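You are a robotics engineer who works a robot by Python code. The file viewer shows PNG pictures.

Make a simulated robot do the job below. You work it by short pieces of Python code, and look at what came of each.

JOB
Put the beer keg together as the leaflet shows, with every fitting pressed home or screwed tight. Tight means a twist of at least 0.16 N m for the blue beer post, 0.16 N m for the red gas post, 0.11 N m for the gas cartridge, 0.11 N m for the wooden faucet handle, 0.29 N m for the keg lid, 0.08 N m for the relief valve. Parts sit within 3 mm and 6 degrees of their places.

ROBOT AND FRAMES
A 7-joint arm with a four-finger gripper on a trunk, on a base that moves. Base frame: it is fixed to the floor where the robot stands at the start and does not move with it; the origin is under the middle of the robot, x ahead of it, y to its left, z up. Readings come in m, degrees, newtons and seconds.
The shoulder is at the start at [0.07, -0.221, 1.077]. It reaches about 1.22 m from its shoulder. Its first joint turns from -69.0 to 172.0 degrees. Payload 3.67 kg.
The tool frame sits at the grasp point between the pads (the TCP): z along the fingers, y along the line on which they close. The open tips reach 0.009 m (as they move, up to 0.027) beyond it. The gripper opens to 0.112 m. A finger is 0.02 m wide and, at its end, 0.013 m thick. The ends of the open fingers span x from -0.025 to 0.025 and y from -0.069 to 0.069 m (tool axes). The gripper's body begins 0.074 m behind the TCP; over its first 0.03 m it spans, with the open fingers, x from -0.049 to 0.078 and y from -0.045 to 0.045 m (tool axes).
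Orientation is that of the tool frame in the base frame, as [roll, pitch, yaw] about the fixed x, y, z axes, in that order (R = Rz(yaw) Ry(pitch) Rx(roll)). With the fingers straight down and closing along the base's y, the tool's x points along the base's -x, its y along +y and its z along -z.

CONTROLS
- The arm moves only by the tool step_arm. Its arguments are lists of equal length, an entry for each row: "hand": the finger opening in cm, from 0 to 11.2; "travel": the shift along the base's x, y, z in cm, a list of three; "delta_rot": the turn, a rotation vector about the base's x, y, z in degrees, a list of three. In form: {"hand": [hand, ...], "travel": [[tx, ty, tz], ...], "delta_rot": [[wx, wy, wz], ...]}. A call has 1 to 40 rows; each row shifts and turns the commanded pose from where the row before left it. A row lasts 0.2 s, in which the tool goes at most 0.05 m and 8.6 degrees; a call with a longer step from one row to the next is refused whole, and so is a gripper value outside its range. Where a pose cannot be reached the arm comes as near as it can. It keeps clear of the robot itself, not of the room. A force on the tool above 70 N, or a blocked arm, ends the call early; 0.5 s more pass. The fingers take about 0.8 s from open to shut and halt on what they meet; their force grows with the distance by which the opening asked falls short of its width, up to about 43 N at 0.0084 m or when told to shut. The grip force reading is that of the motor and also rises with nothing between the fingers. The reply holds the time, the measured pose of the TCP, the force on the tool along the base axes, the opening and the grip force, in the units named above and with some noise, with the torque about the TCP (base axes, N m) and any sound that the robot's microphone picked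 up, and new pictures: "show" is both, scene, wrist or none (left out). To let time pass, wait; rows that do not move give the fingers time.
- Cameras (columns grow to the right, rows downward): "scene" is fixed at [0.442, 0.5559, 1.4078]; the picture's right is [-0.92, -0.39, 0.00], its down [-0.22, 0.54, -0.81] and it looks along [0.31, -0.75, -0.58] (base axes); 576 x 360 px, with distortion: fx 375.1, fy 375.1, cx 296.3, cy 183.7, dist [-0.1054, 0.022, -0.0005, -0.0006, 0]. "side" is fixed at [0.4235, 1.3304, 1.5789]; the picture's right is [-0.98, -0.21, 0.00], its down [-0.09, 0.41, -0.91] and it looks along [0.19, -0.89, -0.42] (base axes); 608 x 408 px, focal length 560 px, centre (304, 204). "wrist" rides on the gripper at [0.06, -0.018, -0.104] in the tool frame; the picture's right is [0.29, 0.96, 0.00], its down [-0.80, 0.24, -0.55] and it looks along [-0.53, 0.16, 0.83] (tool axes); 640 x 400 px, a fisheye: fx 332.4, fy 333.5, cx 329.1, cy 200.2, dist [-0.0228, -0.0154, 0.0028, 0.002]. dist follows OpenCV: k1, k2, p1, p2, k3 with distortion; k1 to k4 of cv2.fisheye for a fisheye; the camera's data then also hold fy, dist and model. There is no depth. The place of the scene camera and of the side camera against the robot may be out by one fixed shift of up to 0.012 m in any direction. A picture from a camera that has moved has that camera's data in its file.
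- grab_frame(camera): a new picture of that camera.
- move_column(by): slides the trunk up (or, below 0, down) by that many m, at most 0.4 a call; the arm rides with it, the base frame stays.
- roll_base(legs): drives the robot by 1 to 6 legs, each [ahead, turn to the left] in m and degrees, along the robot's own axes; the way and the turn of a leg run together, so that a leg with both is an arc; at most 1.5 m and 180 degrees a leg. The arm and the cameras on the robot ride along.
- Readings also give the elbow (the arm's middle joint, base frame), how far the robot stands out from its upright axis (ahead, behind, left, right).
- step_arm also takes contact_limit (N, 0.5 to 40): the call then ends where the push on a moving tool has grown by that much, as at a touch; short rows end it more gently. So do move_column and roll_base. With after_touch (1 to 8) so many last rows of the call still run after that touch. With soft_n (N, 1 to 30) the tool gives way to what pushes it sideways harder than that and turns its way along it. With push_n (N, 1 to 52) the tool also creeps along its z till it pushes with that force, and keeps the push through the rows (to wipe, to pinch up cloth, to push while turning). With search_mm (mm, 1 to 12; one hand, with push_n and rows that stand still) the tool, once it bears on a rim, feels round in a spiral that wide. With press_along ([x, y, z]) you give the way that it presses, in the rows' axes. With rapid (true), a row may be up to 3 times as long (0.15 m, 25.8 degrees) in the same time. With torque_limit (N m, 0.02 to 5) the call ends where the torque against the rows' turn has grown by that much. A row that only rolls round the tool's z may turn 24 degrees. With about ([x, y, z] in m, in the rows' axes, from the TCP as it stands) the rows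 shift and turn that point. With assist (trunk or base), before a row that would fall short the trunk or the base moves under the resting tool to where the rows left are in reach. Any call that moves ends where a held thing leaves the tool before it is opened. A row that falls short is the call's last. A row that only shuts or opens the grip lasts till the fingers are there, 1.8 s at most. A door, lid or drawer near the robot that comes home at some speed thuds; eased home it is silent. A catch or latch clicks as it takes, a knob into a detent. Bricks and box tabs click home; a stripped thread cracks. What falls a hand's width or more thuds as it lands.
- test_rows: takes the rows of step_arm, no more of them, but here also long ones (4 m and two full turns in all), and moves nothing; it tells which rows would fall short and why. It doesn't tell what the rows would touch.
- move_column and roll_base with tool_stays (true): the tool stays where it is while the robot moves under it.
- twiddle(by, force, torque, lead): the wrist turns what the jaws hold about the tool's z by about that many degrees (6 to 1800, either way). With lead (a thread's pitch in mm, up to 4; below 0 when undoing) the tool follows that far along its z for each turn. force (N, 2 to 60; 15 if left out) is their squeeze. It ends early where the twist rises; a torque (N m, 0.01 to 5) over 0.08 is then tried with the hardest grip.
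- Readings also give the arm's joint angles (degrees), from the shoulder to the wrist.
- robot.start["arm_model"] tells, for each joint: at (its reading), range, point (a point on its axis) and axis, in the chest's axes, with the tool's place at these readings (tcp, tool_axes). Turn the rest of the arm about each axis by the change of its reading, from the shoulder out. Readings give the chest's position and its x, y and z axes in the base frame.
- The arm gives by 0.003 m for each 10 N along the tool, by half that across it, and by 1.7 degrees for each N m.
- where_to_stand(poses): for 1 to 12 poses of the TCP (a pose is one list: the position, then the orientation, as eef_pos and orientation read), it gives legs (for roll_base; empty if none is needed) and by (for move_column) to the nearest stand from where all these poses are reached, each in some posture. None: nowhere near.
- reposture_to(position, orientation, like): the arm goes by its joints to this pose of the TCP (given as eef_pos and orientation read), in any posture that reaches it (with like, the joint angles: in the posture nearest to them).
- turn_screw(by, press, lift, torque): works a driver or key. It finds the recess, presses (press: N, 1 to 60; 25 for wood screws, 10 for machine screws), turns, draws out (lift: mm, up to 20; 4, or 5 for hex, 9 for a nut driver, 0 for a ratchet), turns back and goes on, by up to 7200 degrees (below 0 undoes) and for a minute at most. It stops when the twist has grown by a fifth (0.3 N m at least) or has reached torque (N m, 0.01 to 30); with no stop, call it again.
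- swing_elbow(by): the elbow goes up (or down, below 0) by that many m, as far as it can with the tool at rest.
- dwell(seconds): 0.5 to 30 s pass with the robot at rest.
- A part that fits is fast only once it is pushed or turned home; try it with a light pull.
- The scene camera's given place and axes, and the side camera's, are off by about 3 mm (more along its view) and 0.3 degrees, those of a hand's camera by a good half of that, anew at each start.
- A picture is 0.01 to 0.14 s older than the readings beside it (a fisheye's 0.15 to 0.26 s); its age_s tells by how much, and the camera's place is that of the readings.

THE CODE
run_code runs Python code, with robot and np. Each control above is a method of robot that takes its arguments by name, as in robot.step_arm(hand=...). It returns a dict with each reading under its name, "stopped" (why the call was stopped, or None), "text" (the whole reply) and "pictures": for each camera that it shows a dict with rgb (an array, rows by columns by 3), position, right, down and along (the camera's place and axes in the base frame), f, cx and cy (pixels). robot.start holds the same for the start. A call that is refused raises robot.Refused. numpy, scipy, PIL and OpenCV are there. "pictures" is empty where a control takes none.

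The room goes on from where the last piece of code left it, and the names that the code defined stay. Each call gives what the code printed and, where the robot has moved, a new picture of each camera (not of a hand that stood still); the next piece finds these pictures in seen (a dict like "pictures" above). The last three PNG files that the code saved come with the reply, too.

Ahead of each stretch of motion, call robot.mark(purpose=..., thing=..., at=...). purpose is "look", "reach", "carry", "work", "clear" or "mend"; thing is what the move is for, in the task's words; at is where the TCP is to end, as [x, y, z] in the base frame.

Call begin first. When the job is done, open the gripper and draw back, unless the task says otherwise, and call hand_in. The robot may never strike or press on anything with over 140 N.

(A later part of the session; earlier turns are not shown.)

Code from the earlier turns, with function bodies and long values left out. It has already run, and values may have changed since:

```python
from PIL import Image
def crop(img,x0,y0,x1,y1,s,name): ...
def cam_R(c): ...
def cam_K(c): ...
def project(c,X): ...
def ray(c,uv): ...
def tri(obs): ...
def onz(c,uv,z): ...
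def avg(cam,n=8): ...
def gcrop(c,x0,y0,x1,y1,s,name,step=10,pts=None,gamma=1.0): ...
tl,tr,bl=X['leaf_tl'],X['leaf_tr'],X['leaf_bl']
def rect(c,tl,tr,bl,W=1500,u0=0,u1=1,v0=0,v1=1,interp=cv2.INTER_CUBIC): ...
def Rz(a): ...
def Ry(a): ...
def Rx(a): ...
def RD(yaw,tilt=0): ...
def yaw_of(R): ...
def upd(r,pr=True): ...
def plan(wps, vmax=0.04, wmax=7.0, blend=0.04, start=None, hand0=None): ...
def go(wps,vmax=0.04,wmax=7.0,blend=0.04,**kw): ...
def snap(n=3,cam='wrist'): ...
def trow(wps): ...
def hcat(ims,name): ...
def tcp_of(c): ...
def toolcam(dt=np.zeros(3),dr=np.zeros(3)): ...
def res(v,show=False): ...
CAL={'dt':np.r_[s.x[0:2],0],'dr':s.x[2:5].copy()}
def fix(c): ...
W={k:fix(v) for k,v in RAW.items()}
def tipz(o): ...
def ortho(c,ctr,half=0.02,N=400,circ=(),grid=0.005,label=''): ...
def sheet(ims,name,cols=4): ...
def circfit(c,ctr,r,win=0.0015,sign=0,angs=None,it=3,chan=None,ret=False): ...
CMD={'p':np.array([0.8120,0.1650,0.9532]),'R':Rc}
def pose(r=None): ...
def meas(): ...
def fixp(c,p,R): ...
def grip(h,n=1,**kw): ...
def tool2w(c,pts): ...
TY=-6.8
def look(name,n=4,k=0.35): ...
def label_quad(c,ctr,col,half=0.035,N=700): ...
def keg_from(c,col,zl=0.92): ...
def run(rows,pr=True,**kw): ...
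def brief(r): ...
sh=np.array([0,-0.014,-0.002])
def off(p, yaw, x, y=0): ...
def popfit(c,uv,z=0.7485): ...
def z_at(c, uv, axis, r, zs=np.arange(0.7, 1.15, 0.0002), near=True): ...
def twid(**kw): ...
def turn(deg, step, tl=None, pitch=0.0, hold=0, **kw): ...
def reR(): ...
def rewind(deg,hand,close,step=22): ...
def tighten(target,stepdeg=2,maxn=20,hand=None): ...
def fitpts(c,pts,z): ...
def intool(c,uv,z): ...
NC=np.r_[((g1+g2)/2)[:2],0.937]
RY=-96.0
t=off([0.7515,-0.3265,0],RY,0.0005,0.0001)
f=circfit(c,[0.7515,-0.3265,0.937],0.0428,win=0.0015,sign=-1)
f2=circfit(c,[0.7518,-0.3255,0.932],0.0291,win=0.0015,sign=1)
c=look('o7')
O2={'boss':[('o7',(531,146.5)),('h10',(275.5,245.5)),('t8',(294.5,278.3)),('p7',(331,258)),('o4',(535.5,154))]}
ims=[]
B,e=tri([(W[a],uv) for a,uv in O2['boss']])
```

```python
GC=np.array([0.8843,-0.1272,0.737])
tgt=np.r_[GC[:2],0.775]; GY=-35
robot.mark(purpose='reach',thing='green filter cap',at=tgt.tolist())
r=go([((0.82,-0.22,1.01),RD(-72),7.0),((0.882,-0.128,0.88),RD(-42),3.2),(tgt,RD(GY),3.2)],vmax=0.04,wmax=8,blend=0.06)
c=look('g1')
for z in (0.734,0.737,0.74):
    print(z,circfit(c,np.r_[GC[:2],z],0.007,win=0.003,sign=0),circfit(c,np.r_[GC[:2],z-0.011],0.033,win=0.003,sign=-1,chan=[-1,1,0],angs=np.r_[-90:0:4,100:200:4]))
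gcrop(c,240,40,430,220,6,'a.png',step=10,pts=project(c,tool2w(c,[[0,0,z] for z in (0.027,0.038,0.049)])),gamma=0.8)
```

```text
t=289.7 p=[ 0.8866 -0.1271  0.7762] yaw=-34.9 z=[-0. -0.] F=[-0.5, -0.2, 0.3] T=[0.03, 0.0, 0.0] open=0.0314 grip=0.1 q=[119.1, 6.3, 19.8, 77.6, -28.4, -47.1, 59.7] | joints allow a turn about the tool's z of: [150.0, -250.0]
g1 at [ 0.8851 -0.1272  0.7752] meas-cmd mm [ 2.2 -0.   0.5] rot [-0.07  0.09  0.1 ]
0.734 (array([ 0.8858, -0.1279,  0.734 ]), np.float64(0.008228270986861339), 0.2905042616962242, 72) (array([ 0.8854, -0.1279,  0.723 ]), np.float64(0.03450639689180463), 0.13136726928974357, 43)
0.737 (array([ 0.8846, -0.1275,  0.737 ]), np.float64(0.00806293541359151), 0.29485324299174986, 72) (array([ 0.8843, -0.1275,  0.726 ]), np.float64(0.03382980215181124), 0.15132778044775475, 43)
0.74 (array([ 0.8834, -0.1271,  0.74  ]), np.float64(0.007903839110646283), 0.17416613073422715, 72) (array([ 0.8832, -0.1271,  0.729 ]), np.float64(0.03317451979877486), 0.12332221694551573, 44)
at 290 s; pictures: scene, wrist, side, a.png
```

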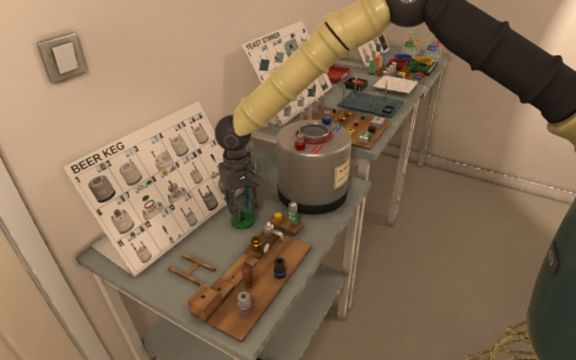

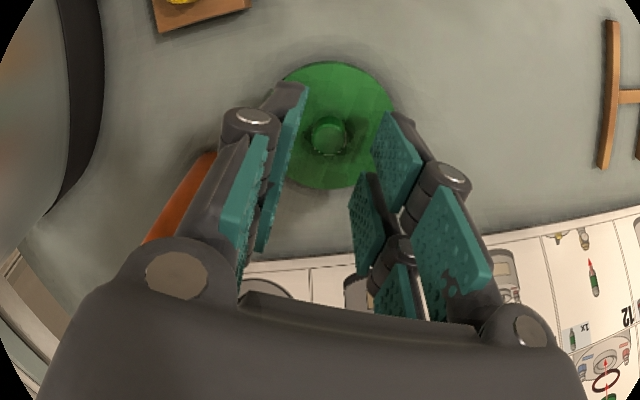

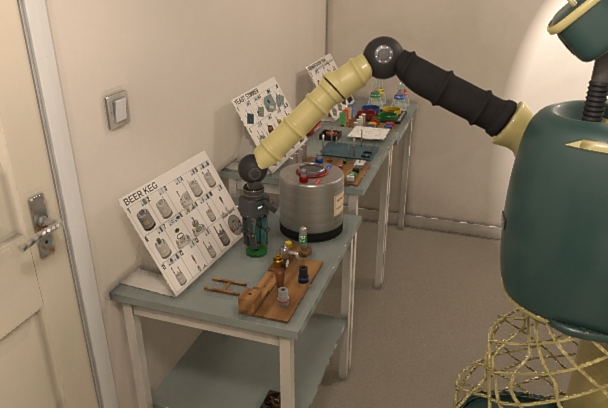

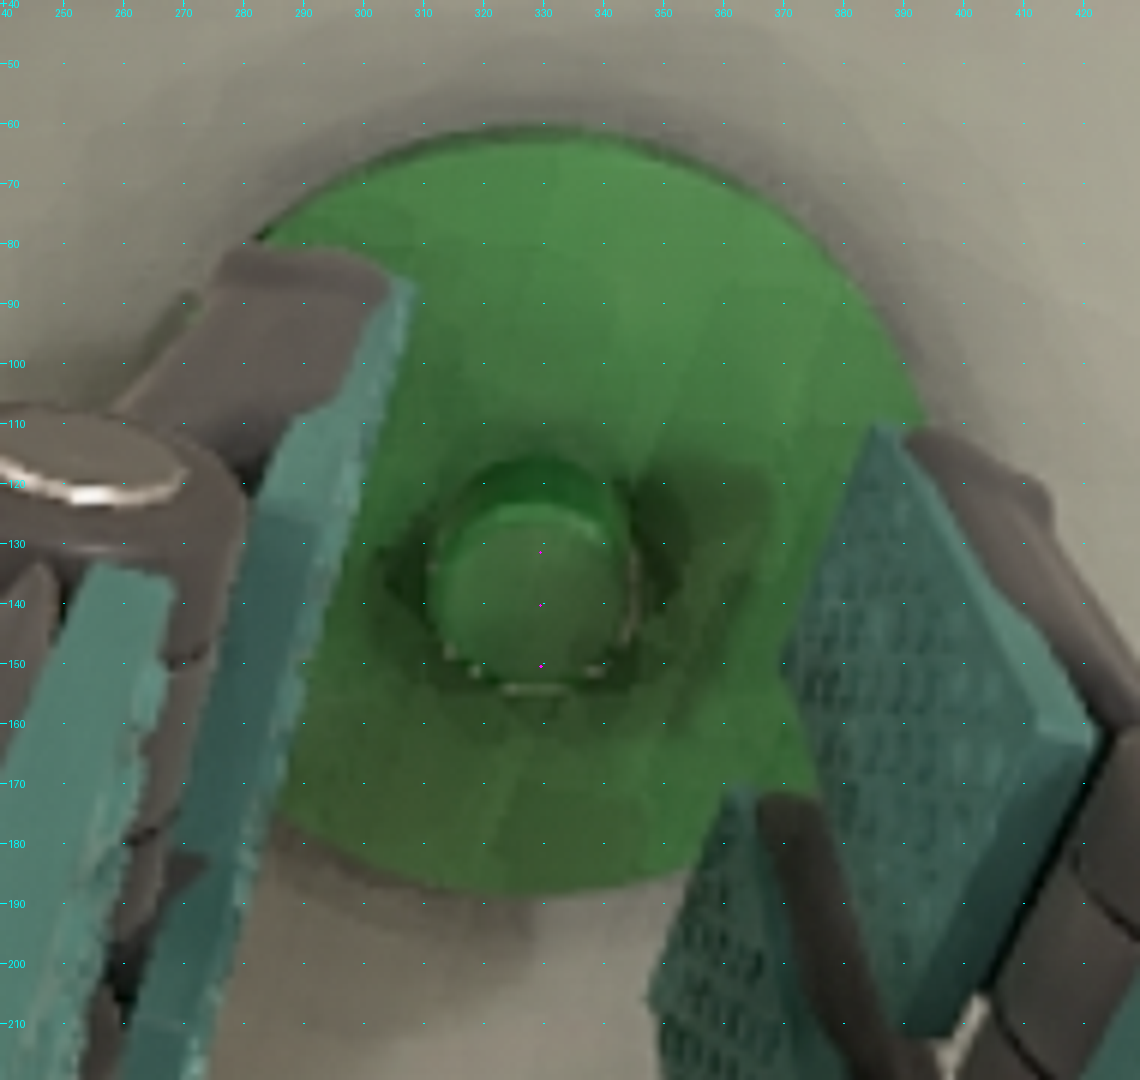

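```python
p=np.array([0.8843,-0.1274,0.7553])
robot.mark(purpose='reach',thing='green filter cap',at=p.tolist())
r=go([(p,RD(GY),2.3)],vmax=0.011)
r=grip(0.5)
NC=np.array([0.7520,-0.3263,0.937])
tgt=np.r_[NC[:2],0.995]
robot.mark(purpose='carry',thing='green filter cap',at=[NC[0],NC[1],0.963])
r=go([(p+[0,0,0.14],RD(GY+5),None),((0.86,-0.22,1.01),RD(-18),None),((0.79,-0.32,1.012),RD(TY),None),(tgt,RD(TY),None)],vmax=0.04,blend=0.05)
c=look('g2'); g1=keg_from(c,'r'); g2=keg_from(c,'b'); print((g1+g2)/2)
tcam=toolcam(CAL['dt'],CAL['dr']); tcam['rgb']=c['rgb']
print(circfit(tcam,[0,0,0.0285],0.0336,win=0.002,sign=-1,chan=[-1,1,0],angs=np.r_[-50:40:3,170:215:3]))
gcrop(c,220,10,450,230,5,'a.png',step=10,gamma=0.8)
```

```text
t=291.1 p=[ 0.8841 -0.1275  0.7572] yaw=-34.9 z=[0.001  0.0014] F=[-0.7, 0.8, 4.7] T=[0.03, 0.0, -0.01] open=0.0231 grip=0.1 q=[117.8, 6.1, 19.3, 77.5, -28.3, -45.8, 59.5] | joints allow a turn about the tool's z of: [150.0, -250.0]
t=291.8 p=[ 0.8841 -0.1289  0.7559] yaw=-34.9 z=[0.001  0.0014] F=[1.0, -0.2, 2.5] T=[-0.01, -0.03, 0.04] open=0.0121 grip=28.4 q=[117.8, 6.1, 19.3, 77.5, -28.4, -45.7, 59.5] | mean force: [0.1, -0.51, 2.92] | joints allow a turn about the tool's z of: [150.0, -250.0]
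t=295.1 p=[ 0.7516 -0.3296  0.9925] yaw=-6.5 z=[0. 0.] F=[0.2, 0.0, 0.3] T=[-0.02, -0.01, -0.03] open=0.0121 grip=28.6 q=[146.6, 29.6, 16.8, 99.5, -40.5, -58.6, 29.3] | joints allow a turn about the tool's z of: [200.0, -220.0]
g2 at [ 0.7517 -0.3274  0.9944] meas-cmd mm [-1.  -3.1 -1.6] rot [-0.01  0.04  0.2 ]
 label r [ 0.7197 -0.2537  0.92  ] -5.84 [15.61 35.75] 0.051 -> stud [ 0.761  -0.2436  0.9325]
 label b [ 0.706  -0.3891  0.92  ] -5.73 [15.61 35.55] 0.036 -> stud [ 0.7442 -0.4078  0.9325]
[ 0.7526 -0.3257  0.9325]
(array([0.    , 0.0009, 0.0285]), np.float64(0.033923012355687183), 0.2079830384771192, 36)
at 295 s; pictures: scene, wrist, side, a.png
```

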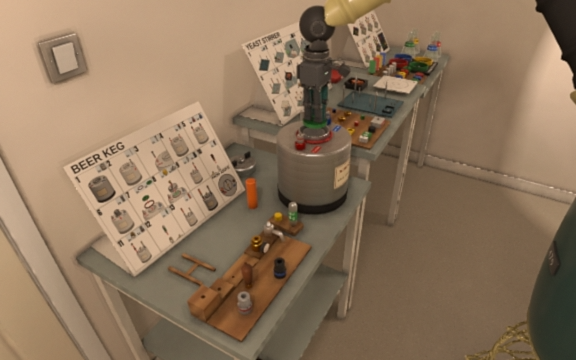

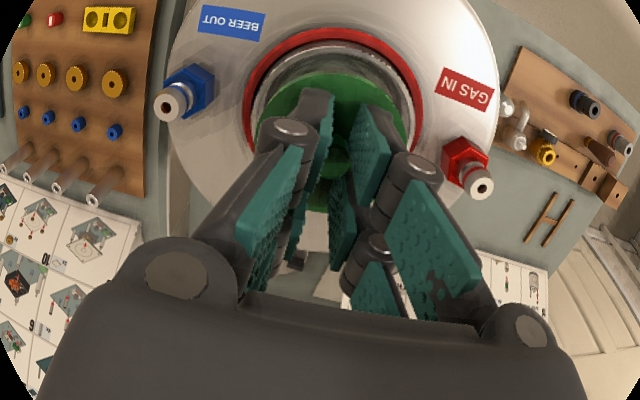

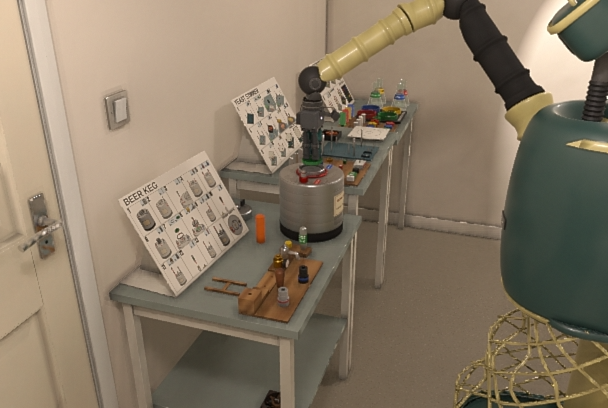

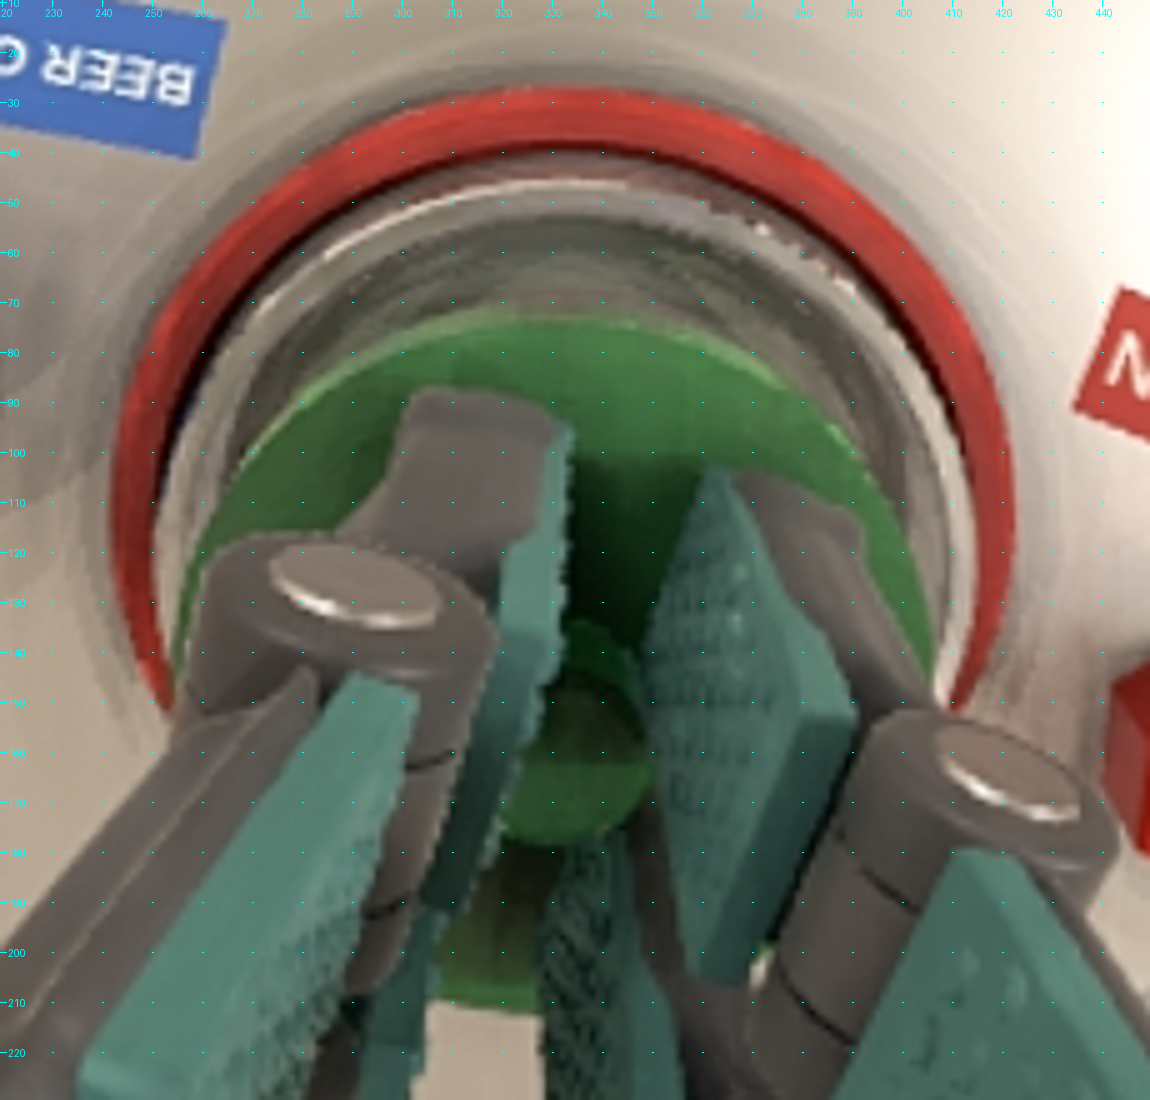

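```python
c=W['g2']; f=circfit(c,[0.7526,-0.3257,0.937],0.0428,win=0.0015,sign=-1,angs=np.arange(110,290,3)); print(f)
t=np.array([0.7526,-0.3257])+[0.0003,0.0003]
r=go([((t[0],t[1],0.975),RD(TY),None)],vmax=0.009)
c=look('g3'); g1=keg_from(c,'r'); g2=keg_from(c,'b'); t=((g1+g2)/2)[:2]+[0.0003,0.0003]; print(t)
r=go([((t[0],t[1],0.973),RD(TY),None),((t[0],t[1],0.955),RD(TY),None)],vmax=0.002,contact_limit=4)
c=look('g4'); g1=keg_from(c,'r'); g2=keg_from(c,'b'); print((g1+g2)/2)
hcat([gcrop(W['g3'],230,20,440,160,4,None,step=10,gamma=0.8),gcrop(c,230,20,440,160,4,None,step=10,gamma=0.8)],'a.png')
```

```text
(array([ 0.7526, -0.3255,  0.937 ]), np.float64(0.04308356107969237), 0.08400007159446721, 59)
t=296.2 p=[ 0.7527 -0.3252  0.9739] yaw=-6.5 z=[0. 0.] F=[0.1, 0.3, 0.3] T=[0.0, 0.0, 0.0] open=0.0121 grip=28.1 q=[145.3, 29.2, 16.4, 99.9, -40.8, -56.7, 29.7] | joints allow a turn about the tool's z of: [200.0, -220.0]
g3 at [ 0.7527 -0.3253  0.9746] meas-cmd mm [-0.6  0.3 -1. ] rot [-0.02  0.06  0.25]
 label r [ 0.7189 -0.2561  0.92  ] -5.77 [15.34 35.  ] 0.037 -> stud [ 0.7602 -0.2459  0.9325]
 label b [ 0.7052 -0.3888  0.92  ] -5.86 [15.2  34.72] 0.034 -> stud [ 0.7434 -0.4075  0.9325]
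[ 0.7521 -0.3264]
t=298.2 p=[ 0.7518 -0.3267  0.9685] yaw=-6.5 z=[-0.0002 -0.0017] F=[0.2, 0.3, -0.3] T=[0.01, -0.02, 0.0] open=0.0121 grip=28.0 q=[144.9, 29.5, 16.5, 100.2, -41.5, -56.2, 30.1] | joints allow a turn about the tool's z of: [200.0, -220.0] | stopped in row 7: the force on the tool changed by as much as was asked; the commanded pose now lies on the row's line, as far along as the tool got
  rebased [ 0.7521 -0.3264  0.9676] meas [ 0.7515 -0.3268  0.9676]
g4 at [ 0.7519 -0.3265  0.9676] meas-cmd mm [-0.6 -0.4  0. ] rot [-0.11  0.05  0.19]
 label r [ 0.7198 -0.2547  0.92  ] -5.94 [15.51 35.44] 0.042 -> stud [ 0.7611 -0.2445  0.9325]
 label b [ 0.7059 -0.3892  0.92  ] -5.88 [15.55 35.34] 0.03 -> stud [ 0.7441 -0.4079  0.9325]
[ 0.7526 -0.3262  0.9325]
at 298 s; pictures: scene, wrist, side, a.png
```

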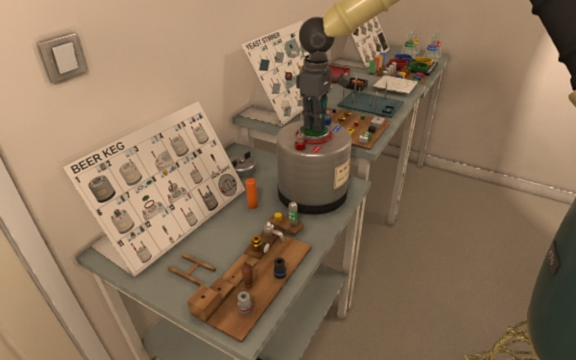

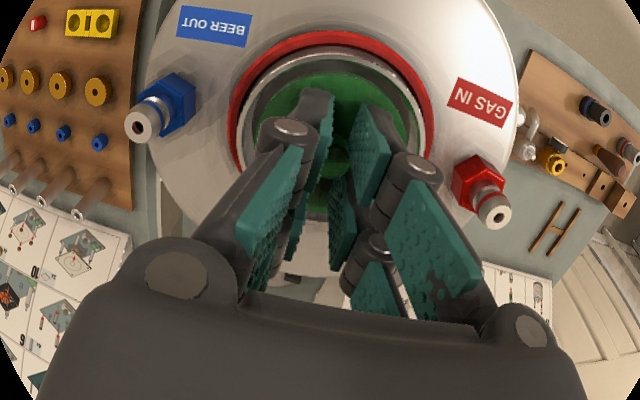

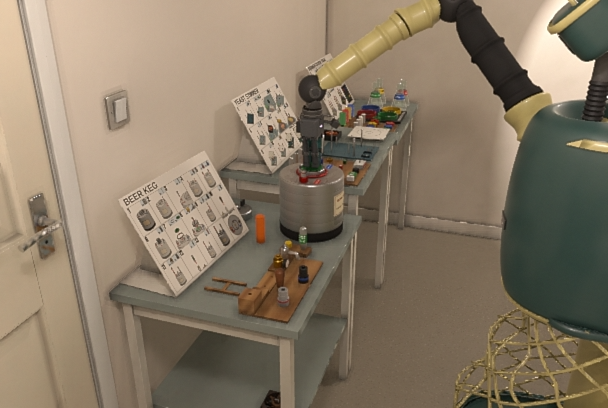

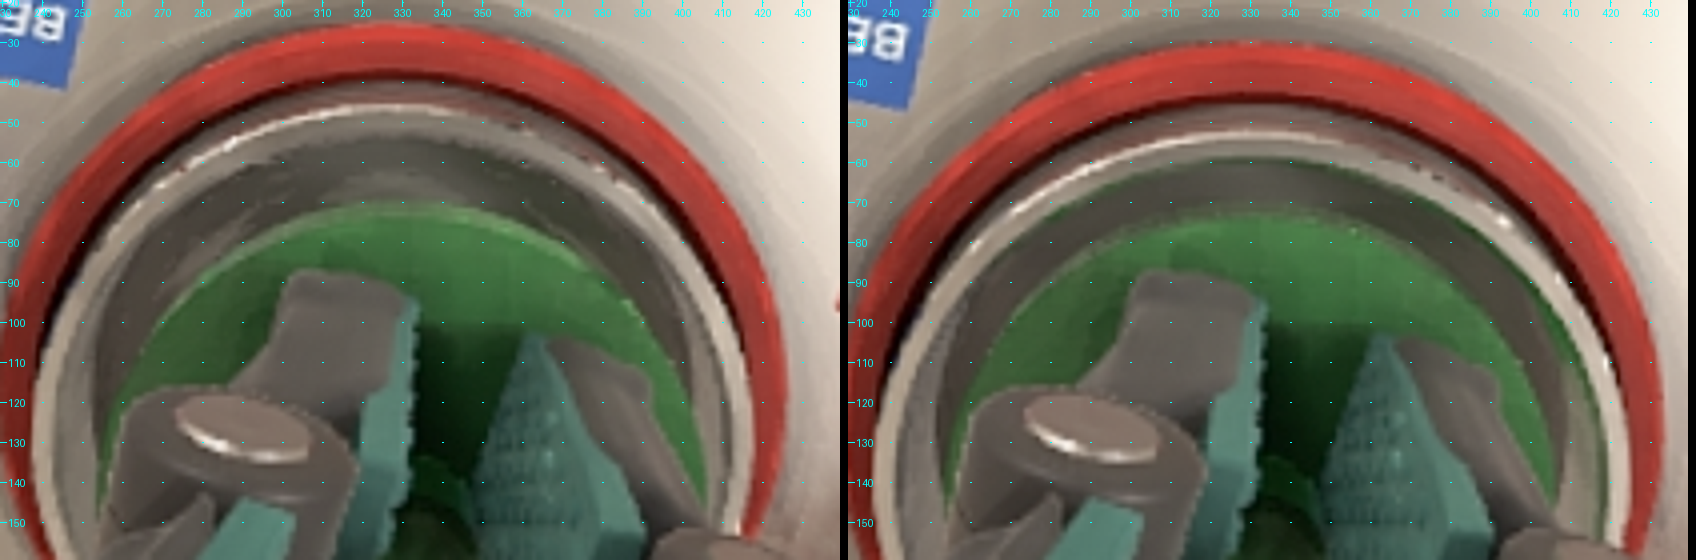

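```python
t=((g1+g2)/2)[:2]+[0.0003,0.0005]
robot.mark(purpose='work',thing='green filter cap',at=[t[0],t[1],0.962])
r=go([((t[0],t[1],CMD['p'][2]),RD(TY),None)],vmax=0.002)
r=grip(0.5,n=8,push_n=15)
c=look('g5'); g1=keg_from(c,'r'); g2=keg_from(c,'b'); print((g1+g2)/2,np.linalg.norm(g1-g2))
hcat([gcrop(W['g4'],230,20,440,160,4,None,step=10,gamma=0.8),gcrop(c,230,20,440,160,4,None,step=10,gamma=0.8)],'a.png')
```

```text
t=299.2 p=[ 0.7528 -0.3259  0.9687] yaw=-6.5 z=[0. 0.] F=[0.0, 0.0, -0.3] T=[0.01, 0.02, -0.01] open=0.0121 grip=27.9 q=[144.7, 29.4, 16.6, 100.0, -41.4, -56.2, 30.0] | joints allow a turn about the tool's z of: [200.0, -220.0]
t=300.9 p=[ 0.7532 -0.3251  0.9606] yaw=-6.7 z=[ 0.0015 -0.0019] F=[-0.9, -5.2, 16.7] T=[-0.02, 0.04, -0.03] open=0.0115 grip=27.6 q=[144.2, 29.2, 16.2, 100.2, -41.5, -55.2, 30.2] | mean force: [-0.85, -2.16, 10.65] | joints allow a turn about the tool's z of: [200.0, -220.0] | heard: snap
  rebased [ 0.7529 -0.3257  0.9597] meas [ 0.7529 -0.3255  0.9597]
g5 at [ 0.7529 -0.3256  0.9597] meas-cmd mm [-0.   0.2  0. ] rot [-0.11 -0.11  0.08]
 label r [ 0.7193 -0.2552  0.92  ] -5.93 [15.46 35.39] 0.042 -> stud [ 0.7607 -0.245   0.9325]
 label b [ 0.7055 -0.3892  0.92  ] -5.88 [15.37 35.1 ] 0.031 -> stud [ 0.7437 -0.4079  0.9325]
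[ 0.7522 -0.3264  0.9325] 0.16379876571728175
at 301 s; pictures: scene, wrist, side, a.png
```

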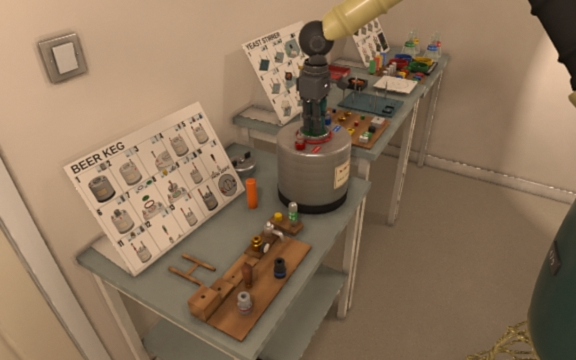

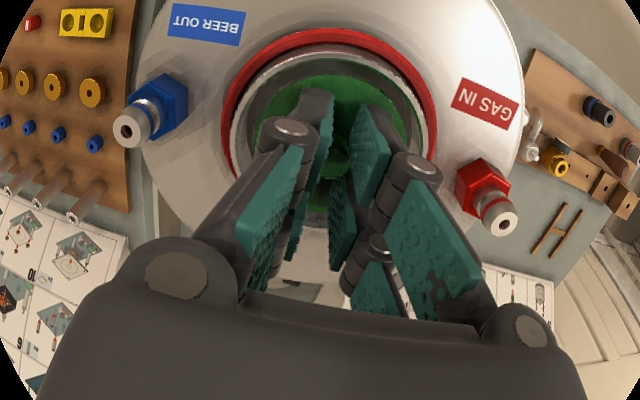

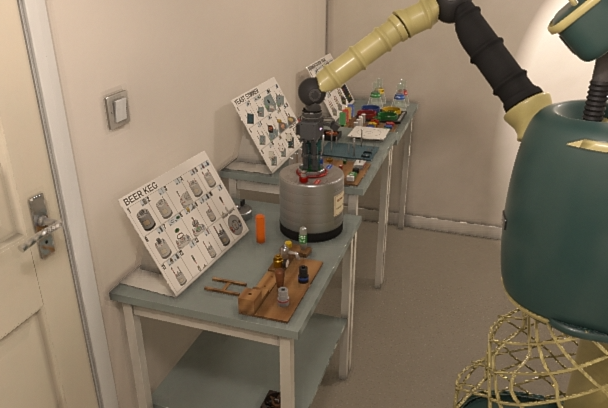

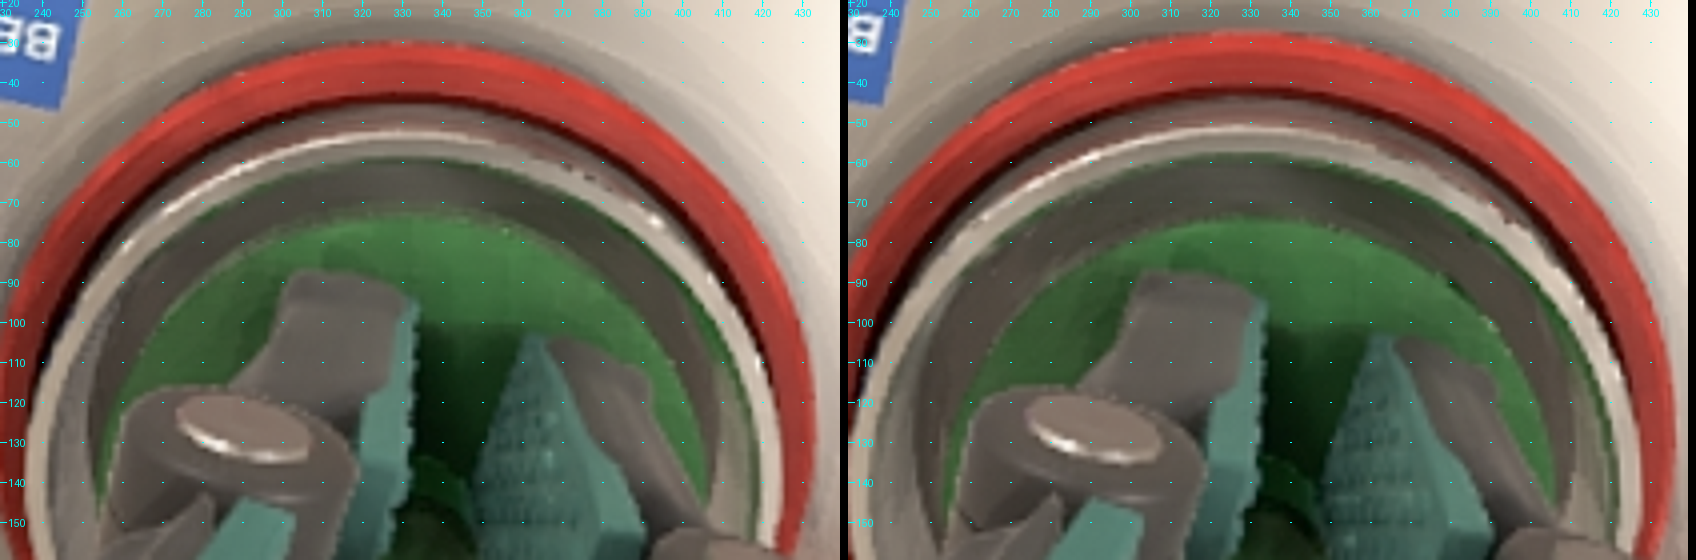

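```python
robot.mark(purpose='clear',thing='green filter cap',at=(CMD['p']+[0,0,0.04]).tolist())
r=run({'hand':[0.5,2.3,2.3],'travel':[[0,-0.05,0.45],[0,0,0],[0,0,0]],'delta_rot':[[0,0,0]]*3})
CMD['p'][2]=meas()[0][2]
r=go([(CMD['p']+[0,0,0.04],RD(TY),6.0)],vmax=0.02)
c=look('g6')
im0=gcrop(c,230,20,440,210,4,None,step=10,gamma=0.8)
for z in (0.933,0.936,0.939): print(circfit(c,np.r_[NC[:2],z],0.0336,win=0.002,sign=-1,chan=[-1,1,0]))
LID=np.array([1.0183,-0.3602,0.749]); LY=-11
tgt=np.r_[LID[:2],0.795]
robot.mark(purpose='reach',thing='keg lid',at=tgt.tolist())
rows=plan([((0.93,-0.36,1.01),RD(LY),10.0),((1.015,-0.366,0.90),RD(LY),11.2),(tgt,RD(LY),11.2)],vmax=0.038,blend=0.06)
print(robot.test_rows(**rows)['text'])
r=run(rows)
c=look('l1')
hcat([im0,gcrop(c,210,20,450,240,4,None,step=10,gamma=0.8)],'a.png')
```

```text
t=306.4 p=[ 0.7535 -0.3246  0.9615] yaw=-6.6 z=[ 0.0033 -0.0021] F=[-0.3, -1.8, 8.7] T=[-0.01, 0.03, 0.03] open=0.0228 grip=0.1 q=[144.3, 29.1, 16.2, 100.3, -41.3, -55.2, 30.1] | mean force: [0.66, -0.5, 8.42] | joints allow a turn about the tool's z of: [200.0, -220.0]
t=307.6 p=[ 0.7532 -0.3257  0.999 ] yaw=-6.7 z=[0.0021 0.0033] F=[-0.7, 0.4, -0.5] T=[-0.04, -0.02, -0.03] open=0.06 grip=0.0 q=[146.9, 29.0, 16.4, 99.2, -39.5, -58.5, 28.8] | joints allow a turn about the tool's z of: [200.0, -220.0]
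g6 at [ 0.7529 -0.3261  1.0004] meas-cmd mm [-0.2  0.2 -3. ] rot [ 0.16 -0.06  0.1 ]
(array([ 0.7539, -0.3264,  0.933 ]), np.float64(0.03426908690320226), 0.08388282887154819, 66)
(array([ 0.7528, -0.3266,  0.936 ]), np.float64(0.03366427625010529), 0.08954453145445032, 66)
(array([ 0.7517, -0.3267,  0.939 ]), np.float64(0.03306759659730361), 0.09319950919273179, 66)
every row is in reach
t=310.7 p=[ 1.0182 -0.3629  0.7934] yaw=-10.9 z=[0.0003 0.0017] F=[0.1, -0.9, -0.8] T=[-0.02, 0.01, 0.03] open=0.1109 grip=0.0 q=[104.3, 17.6, 25.1, 41.6, -31.2, -67.3, 13.5] | joints allow a turn about the tool's z of: [170.0, -190.0]
l1 at [ 1.0184 -0.3611  0.7944] meas-cmd mm [ 0.3 -2.5 -1.7] rot [0.1  0.   0.09]
at 311 s; pictures: scene, wrist, side, a.png
```

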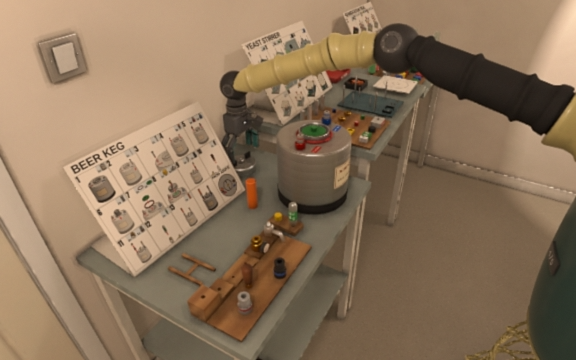

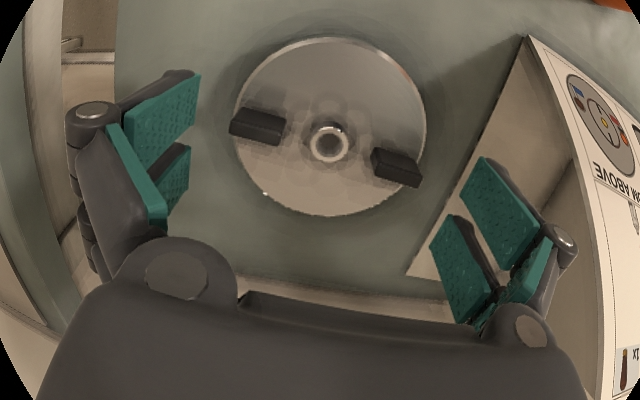

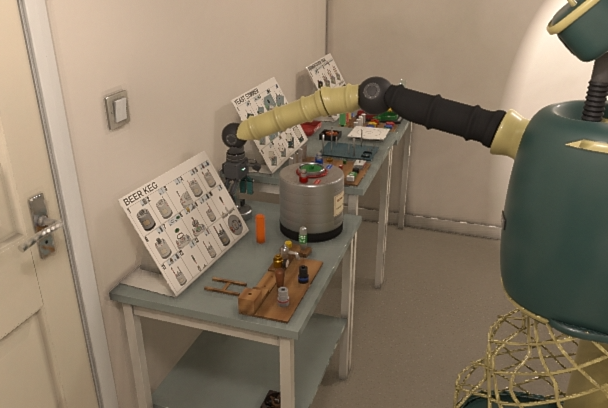

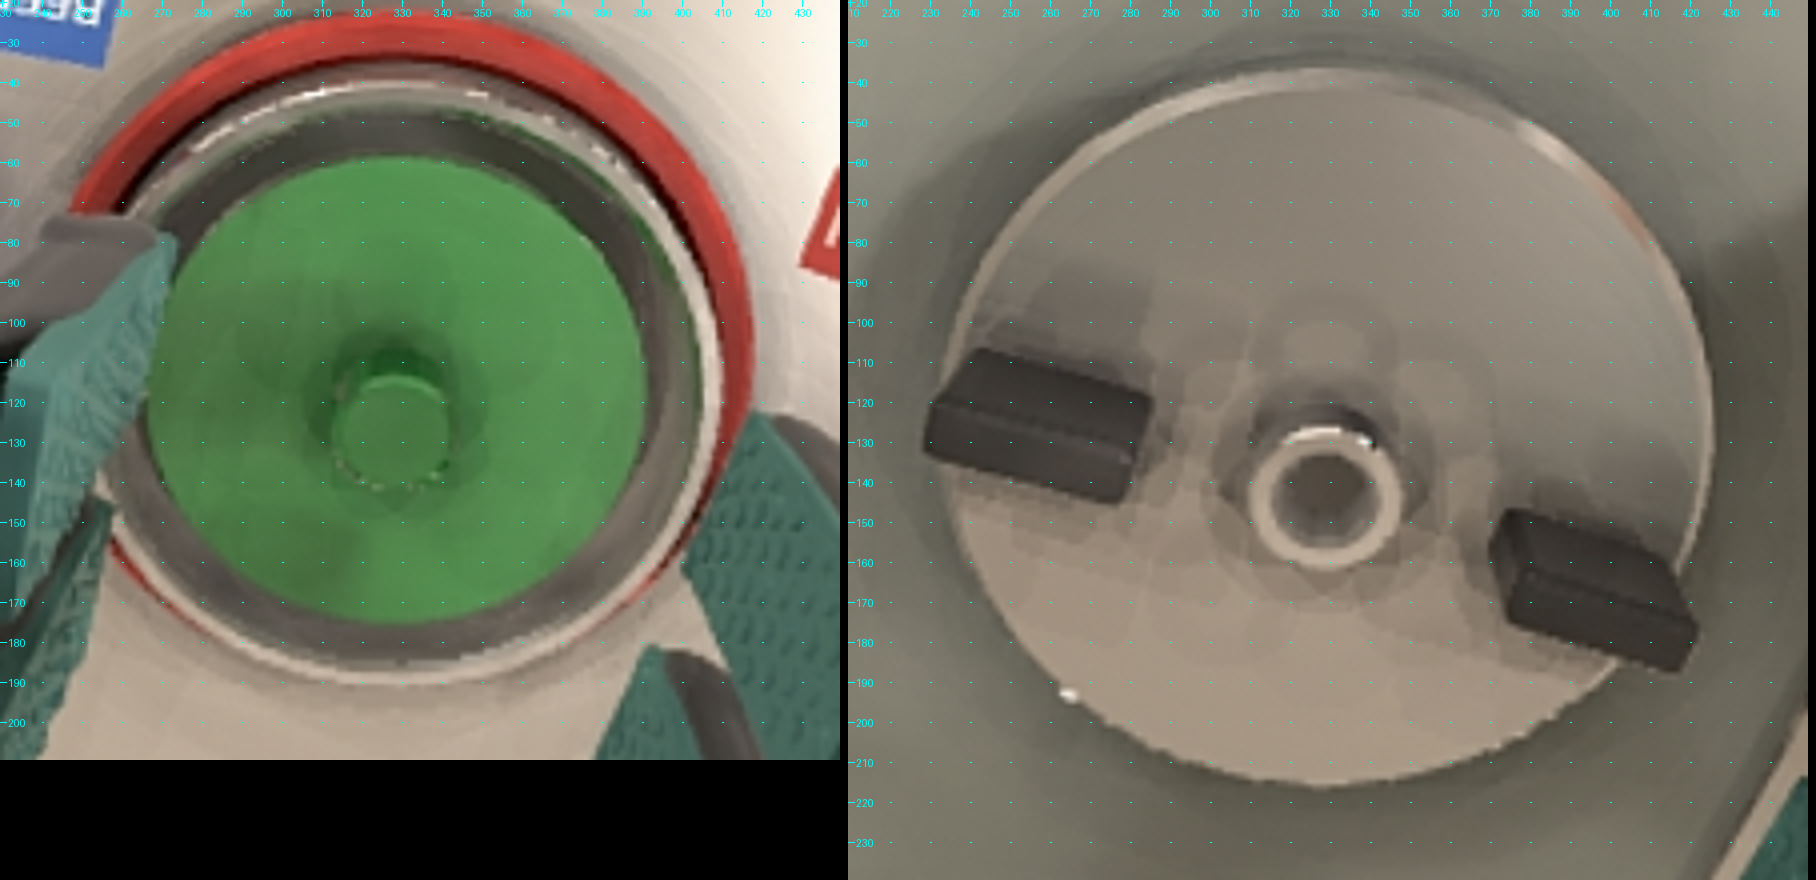

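```python
c=W['l1']
for z in (0.745,0.748,0.751,0.754):
    f=circfit(c,np.r_[1.019,-0.361,z],0.048,win=0.003,sign=-1,angs=np.r_[-60:55:3,110:240:3]); print(z,f)
    print('    far',[ (lambda f:(f[0][:2],round(f[1]*1000,2),round(f[2],2)))(circfit(W[k],np.r_[1.019,-0.361,z],0.048,win=0.003,sign=-1,angs=np.r_[-50:60:3,110:240:3])) for k in('o7','o4','p7')])
for z in (0.755,0.758,0.761): print('boss',circfit(c,np.r_[1.019,-0.361,z],0.009,win=0.002,sign=-1),circfit(c,np.r_[1.019,-0.361,z],0.0065,win=0.002,sign=1))
for z in (0.765,0.769,0.773):
    a=onz(c,(229,126),z); b=onz(c,(419.5,181.5),z); print(z,a,b,np.linalg.norm(a-b),(a+b)/2,np.degrees(np.arctan2(*(b-a)[:2])))
```

```text
0.745 (array([ 1.0205, -0.361 ,  0.745 ]), np.float64(0.048998640130138674), 0.1400480802566731, 82)
    far [(array([ 1.0218, -0.3611]), np.float64(49.1), 0.25), (array([ 1.0203, -0.3615]), np.float64(48.95), 0.31), (array([ 1.0225, -0.3615]), np.float64(49.42), 0.55)]
0.748 (array([ 1.0193, -0.3611,  0.748 ]), np.float64(0.04801983401179865), 0.1421625731015501, 82)
    far [(array([ 1.0194, -0.3604]), np.float64(48.7), 0.27), (array([ 1.0178, -0.3607]), np.float64(48.5), 0.3), (array([ 1.0198, -0.3621]), np.float64(48.98), 0.51)]
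0.751 (array([ 1.0181, -0.3613,  0.751 ]), np.float64(0.04707257136355611), 0.14969524353140515, 82)
    far [(array([ 1.017 , -0.3596]), np.float64(48.25), 0.29), (array([ 1.0152, -0.3599]), np.float64(48.03), 0.3), (array([ 1.017 , -0.3625]), np.float64(48.56), 0.51)]
0.754 (array([ 1.0168, -0.3614,  0.754 ]), np.float64(0.046113847099687945), 0.13884438567352692, 82)
    far [(array([ 1.0146, -0.3588]), np.float64(47.83), 0.26), (array([ 1.0144, -0.3624]), np.float64(45.37), 0.76), (array([ 1.0143, -0.3631]), np.float64(48.19), 0.52)]
boss (array([ 1.021 , -0.3611,  0.755 ]), np.float64(0.009030110263897814), 0.13084978023128557, 72) (array([ 1.0215, -0.3611,  0.755 ]), np.float64(0.006316755591918577), 0.10555028023851842, 71)
boss (array([ 1.0197, -0.3612,  0.758 ]), np.float64(0.008836666131336223), 0.1168556907532427, 72) (array([ 1.0201, -0.3612,  0.758 ]), np.float64(0.006166735985065044), 0.10310137285410867, 72)
boss (array([ 1.0184, -0.3614,  0.761 ]), np.float64(0.008640046746669353), 0.10803428095802325, 72) (array([ 1.0188, -0.3614,  0.761 ]), np.float64(0.00603714944842324), 0.09700944607450536, 72)
0.765 [ 1.0113 -0.4061  0.765 ] [ 1.0307 -0.3167  0.765 ] 0.09146850674745817 [ 1.021  -0.3614  0.765 ] 12.274380798519221
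0.769 [ 1.0096 -0.4049  0.769 ] [ 1.0285 -0.3182  0.769 ] 0.08871753246212365 [ 1.0191 -0.3616  0.769 ] 12.274380798519294
0.773 [ 1.008  -0.4038  0.773 ] [ 1.0263 -0.3198  0.773 ] 0.08596655817678911 [ 1.0172 -0.3618  0.773 ] 12.27438079851937
at 311 s; pictures: none, as the robot has not moved
```

```python
LY=-12.3
p=np.array([1.0200,-0.3610,0.7515])
robot.mark(purpose='reach',thing='keg lid',at=p.tolist())
r=go([(p+[0,0,0.02],RD(LY),11.0),(p,RD(LY),10.8)],vmax=0.014)
r=grip(9.0)
c=look('l2')
p=CMD['p'].copy()
NC=np.array([0.7525,-0.3262,0.937])
tgt=np.r_[NC[:2],1.0]
robot.mark(purpose='carry',thing='keg lid',at=[NC[0],NC[1],0.965])
r=go([(p+[0,-0.002,0.03],RD(LY),None)],vmax=0.015)
c=look('l3')
tcam=toolcam(CAL['dt'],CAL['dr']); tcam['rgb']=c['rgb']
for z in (0.003,0.005,0.007):
    print(circfit(tcam,[0,0,z],0.0485,win=0.003,sign=-1,angs=np.r_[-50:50:3,130:230:3]),circfit(tcam,[0,0,z-0.01],0.009,win=0.002,sign=-1))
gcrop(c,180,20,490,290,3,'a.png',step=20)
```

```text
t=312.3 p=[ 1.0192 -0.3608  0.7497] yaw=-12.5 z=[-0.0021 -0.0013] F=[0.7, -0.1, -0.7] T=[0.01, -0.01, 0.0] open=0.1077 grip=0.1 q=[101.0, 16.8, 24.6, 39.7, -30.4, -65.5, 14.5] | joints allow a turn about the tool's z of: [170.0, -190.0]
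t=313.4 p=[ 1.0202 -0.3613  0.7512] yaw=-12.5 z=[-0.0004 -0.0017] F=[-0.4, -1.5, 3.4] T=[-0.38, 0.03, -0.06] open=0.0968 grip=25.2 q=[101.1, 16.8, 24.6, 39.7, -30.4, -65.5, 14.5] | mean force: [0.09, -0.26, 1.63] | joints allow a turn about the tool's z of: [170.0, -190.0]
l2 at [ 1.0201 -0.361   0.7512] meas-cmd mm [ 0.3  0.1 -1. ] rot [-0.07  0.04 -0.26]
t=314.7 p=[ 1.0199 -0.3618  0.7794] yaw=-12.5 z=[-0.0017  0.0004] F=[-0.9, 0.9, -3.1] T=[0.02, -0.03, -0.03] open=0.0968 grip=25.1 q=[102.9, 17.6, 25.9, 40.7, -32.0, -67.0, 15.1] | joints allow a turn about the tool's z of: [170.0, -190.0]
l3 at [ 1.0198 -0.3625  0.7805] meas-cmd mm [-0.9  1.3 -1.9] rot [ 0.01  0.11 -0.16]
(array([ 0.0005, -0.0003,  0.003 ]), np.float64(0.047681047945757254), 0.13791562002525917, 68) (array([ 0.0003, -0.0005, -0.007 ]), np.float64(0.008709164341754698), 0.10641976755004084, 72)
(array([-0.0006, -0.    ,  0.005 ]), np.float64(0.0485824279098777), 0.14570217536724953, 68) (array([-0.0009, -0.0001, -0.005 ]), np.float64(0.008898645329422673), 0.09964956647976353, 72)
(array([-0.0017,  0.0003,  0.007 ]), np.float64(0.04947118622460602), 0.13606640194513409, 68) (array([-0.0021,  0.0003, -0.003 ]), np.float64(0.009068510804830269), 0.10622360692383748, 72)
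at 315 s; pictures: scene, wrist, side, a.png
```

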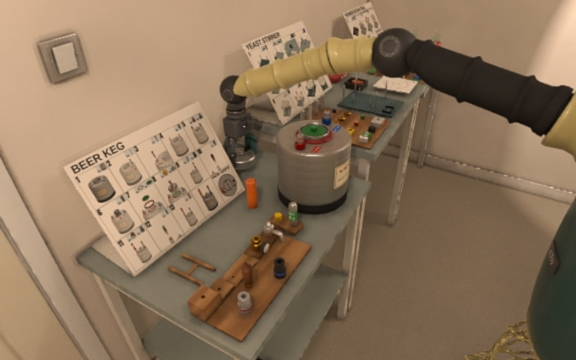

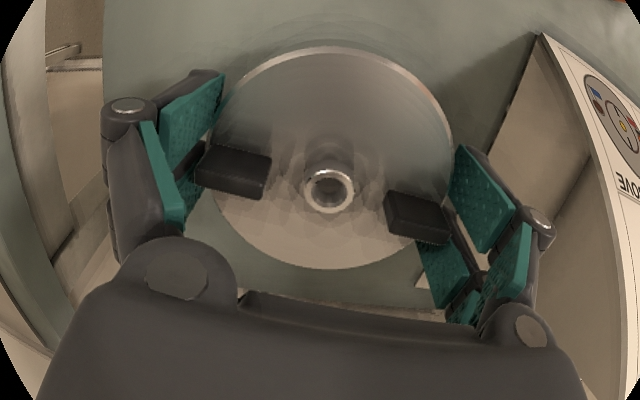

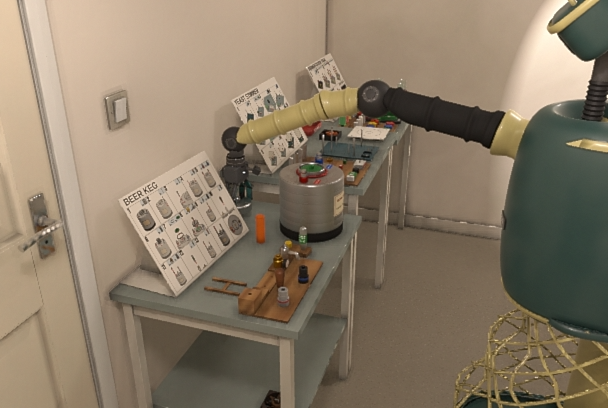

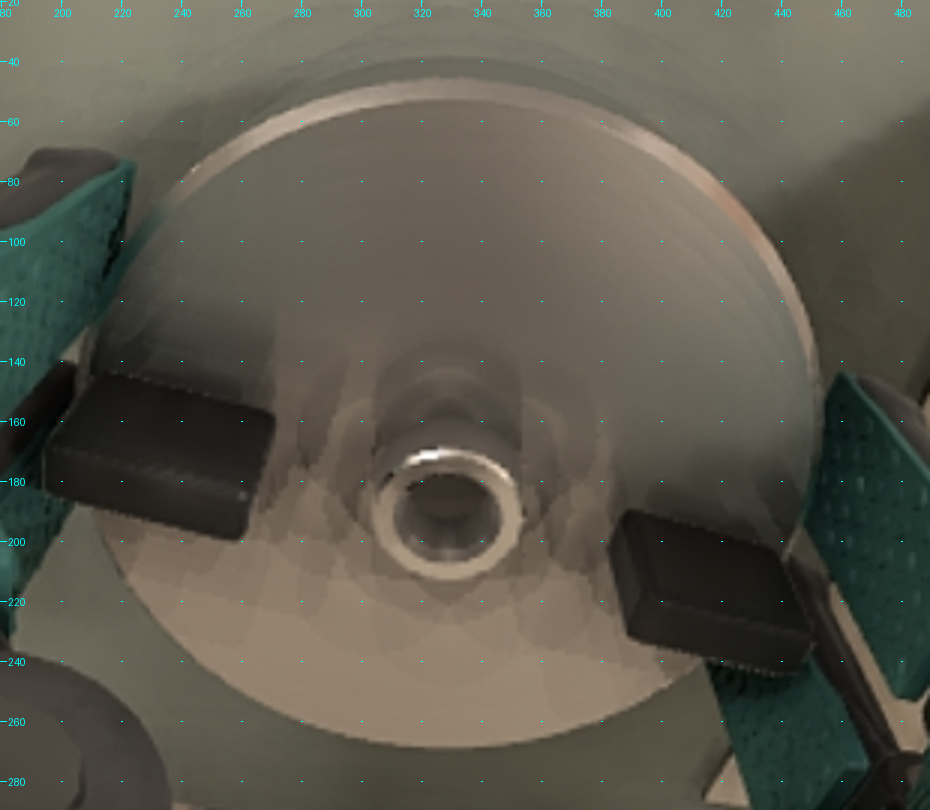

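```python
LY2=71.0
tgt=np.r_[NC[:2],0.992]
rows=plan([((1.012,-0.368,0.93),RD(LY+8),None),((0.93,-0.345,1.015),RD(22),None),((0.79,-0.328,1.008),RD(62),None),(tgt,RD(LY2),None)],vmax=0.035,wmax=7.5,blend=0.05)
print(robot.test_rows(**rows)['text'])
r=run(rows)
c=look('l4')
def ringpts(ctr,r_,z,n=48): return [np.r_[ctr[:2],z]+[r_*np.cos(t),r_*np.sin(t),0] for t in np.arange(n)*2*np.pi/n]
gcrop(c,100,0,560,320,3,'a.png',step=20,pts=project(c,ringpts(NC,0.0513,0.9228)+ringpts(NC,0.11,0.916)))
print('keg rim in h10',[circfit(W[k],np.r_[NC[:2],0.916],0.109,win=0.004,sign=-1,angs=np.r_[-40:40:2]) for k in('h10','g6')])
```

```text
every row is in reach
t=318.4 p=[ 0.7515 -0.3287  0.9916] yaw=71.0 z=[0.005  0.0038] F=[-0.1, -0.3, -3.0] T=[0.03, 0.02, 0.0] open=0.0968 grip=25.7 q=[141.3, 39.7, 30.0, 99.7, -53.9, -66.8, -39.2] | joints allow a turn about the tool's z of: [270.0, -140.0]
l4 at [ 0.7522 -0.3267  0.992 ] meas-cmd mm [-0.9 -1.6  0. ] rot [ 0.16 -0.21  0.04]
keg rim in h10 [(array([ 0.7281, -0.3345,  0.916 ]), np.float64(0.1295141572877329), 0.9583057129684963, 34), (array([ 0.7505, -0.3265,  0.916 ]), np.float64(0.10808357182967378), 0.2556715053796399, 33)]
at 318 s; pictures: scene, wrist, side, a.png
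```

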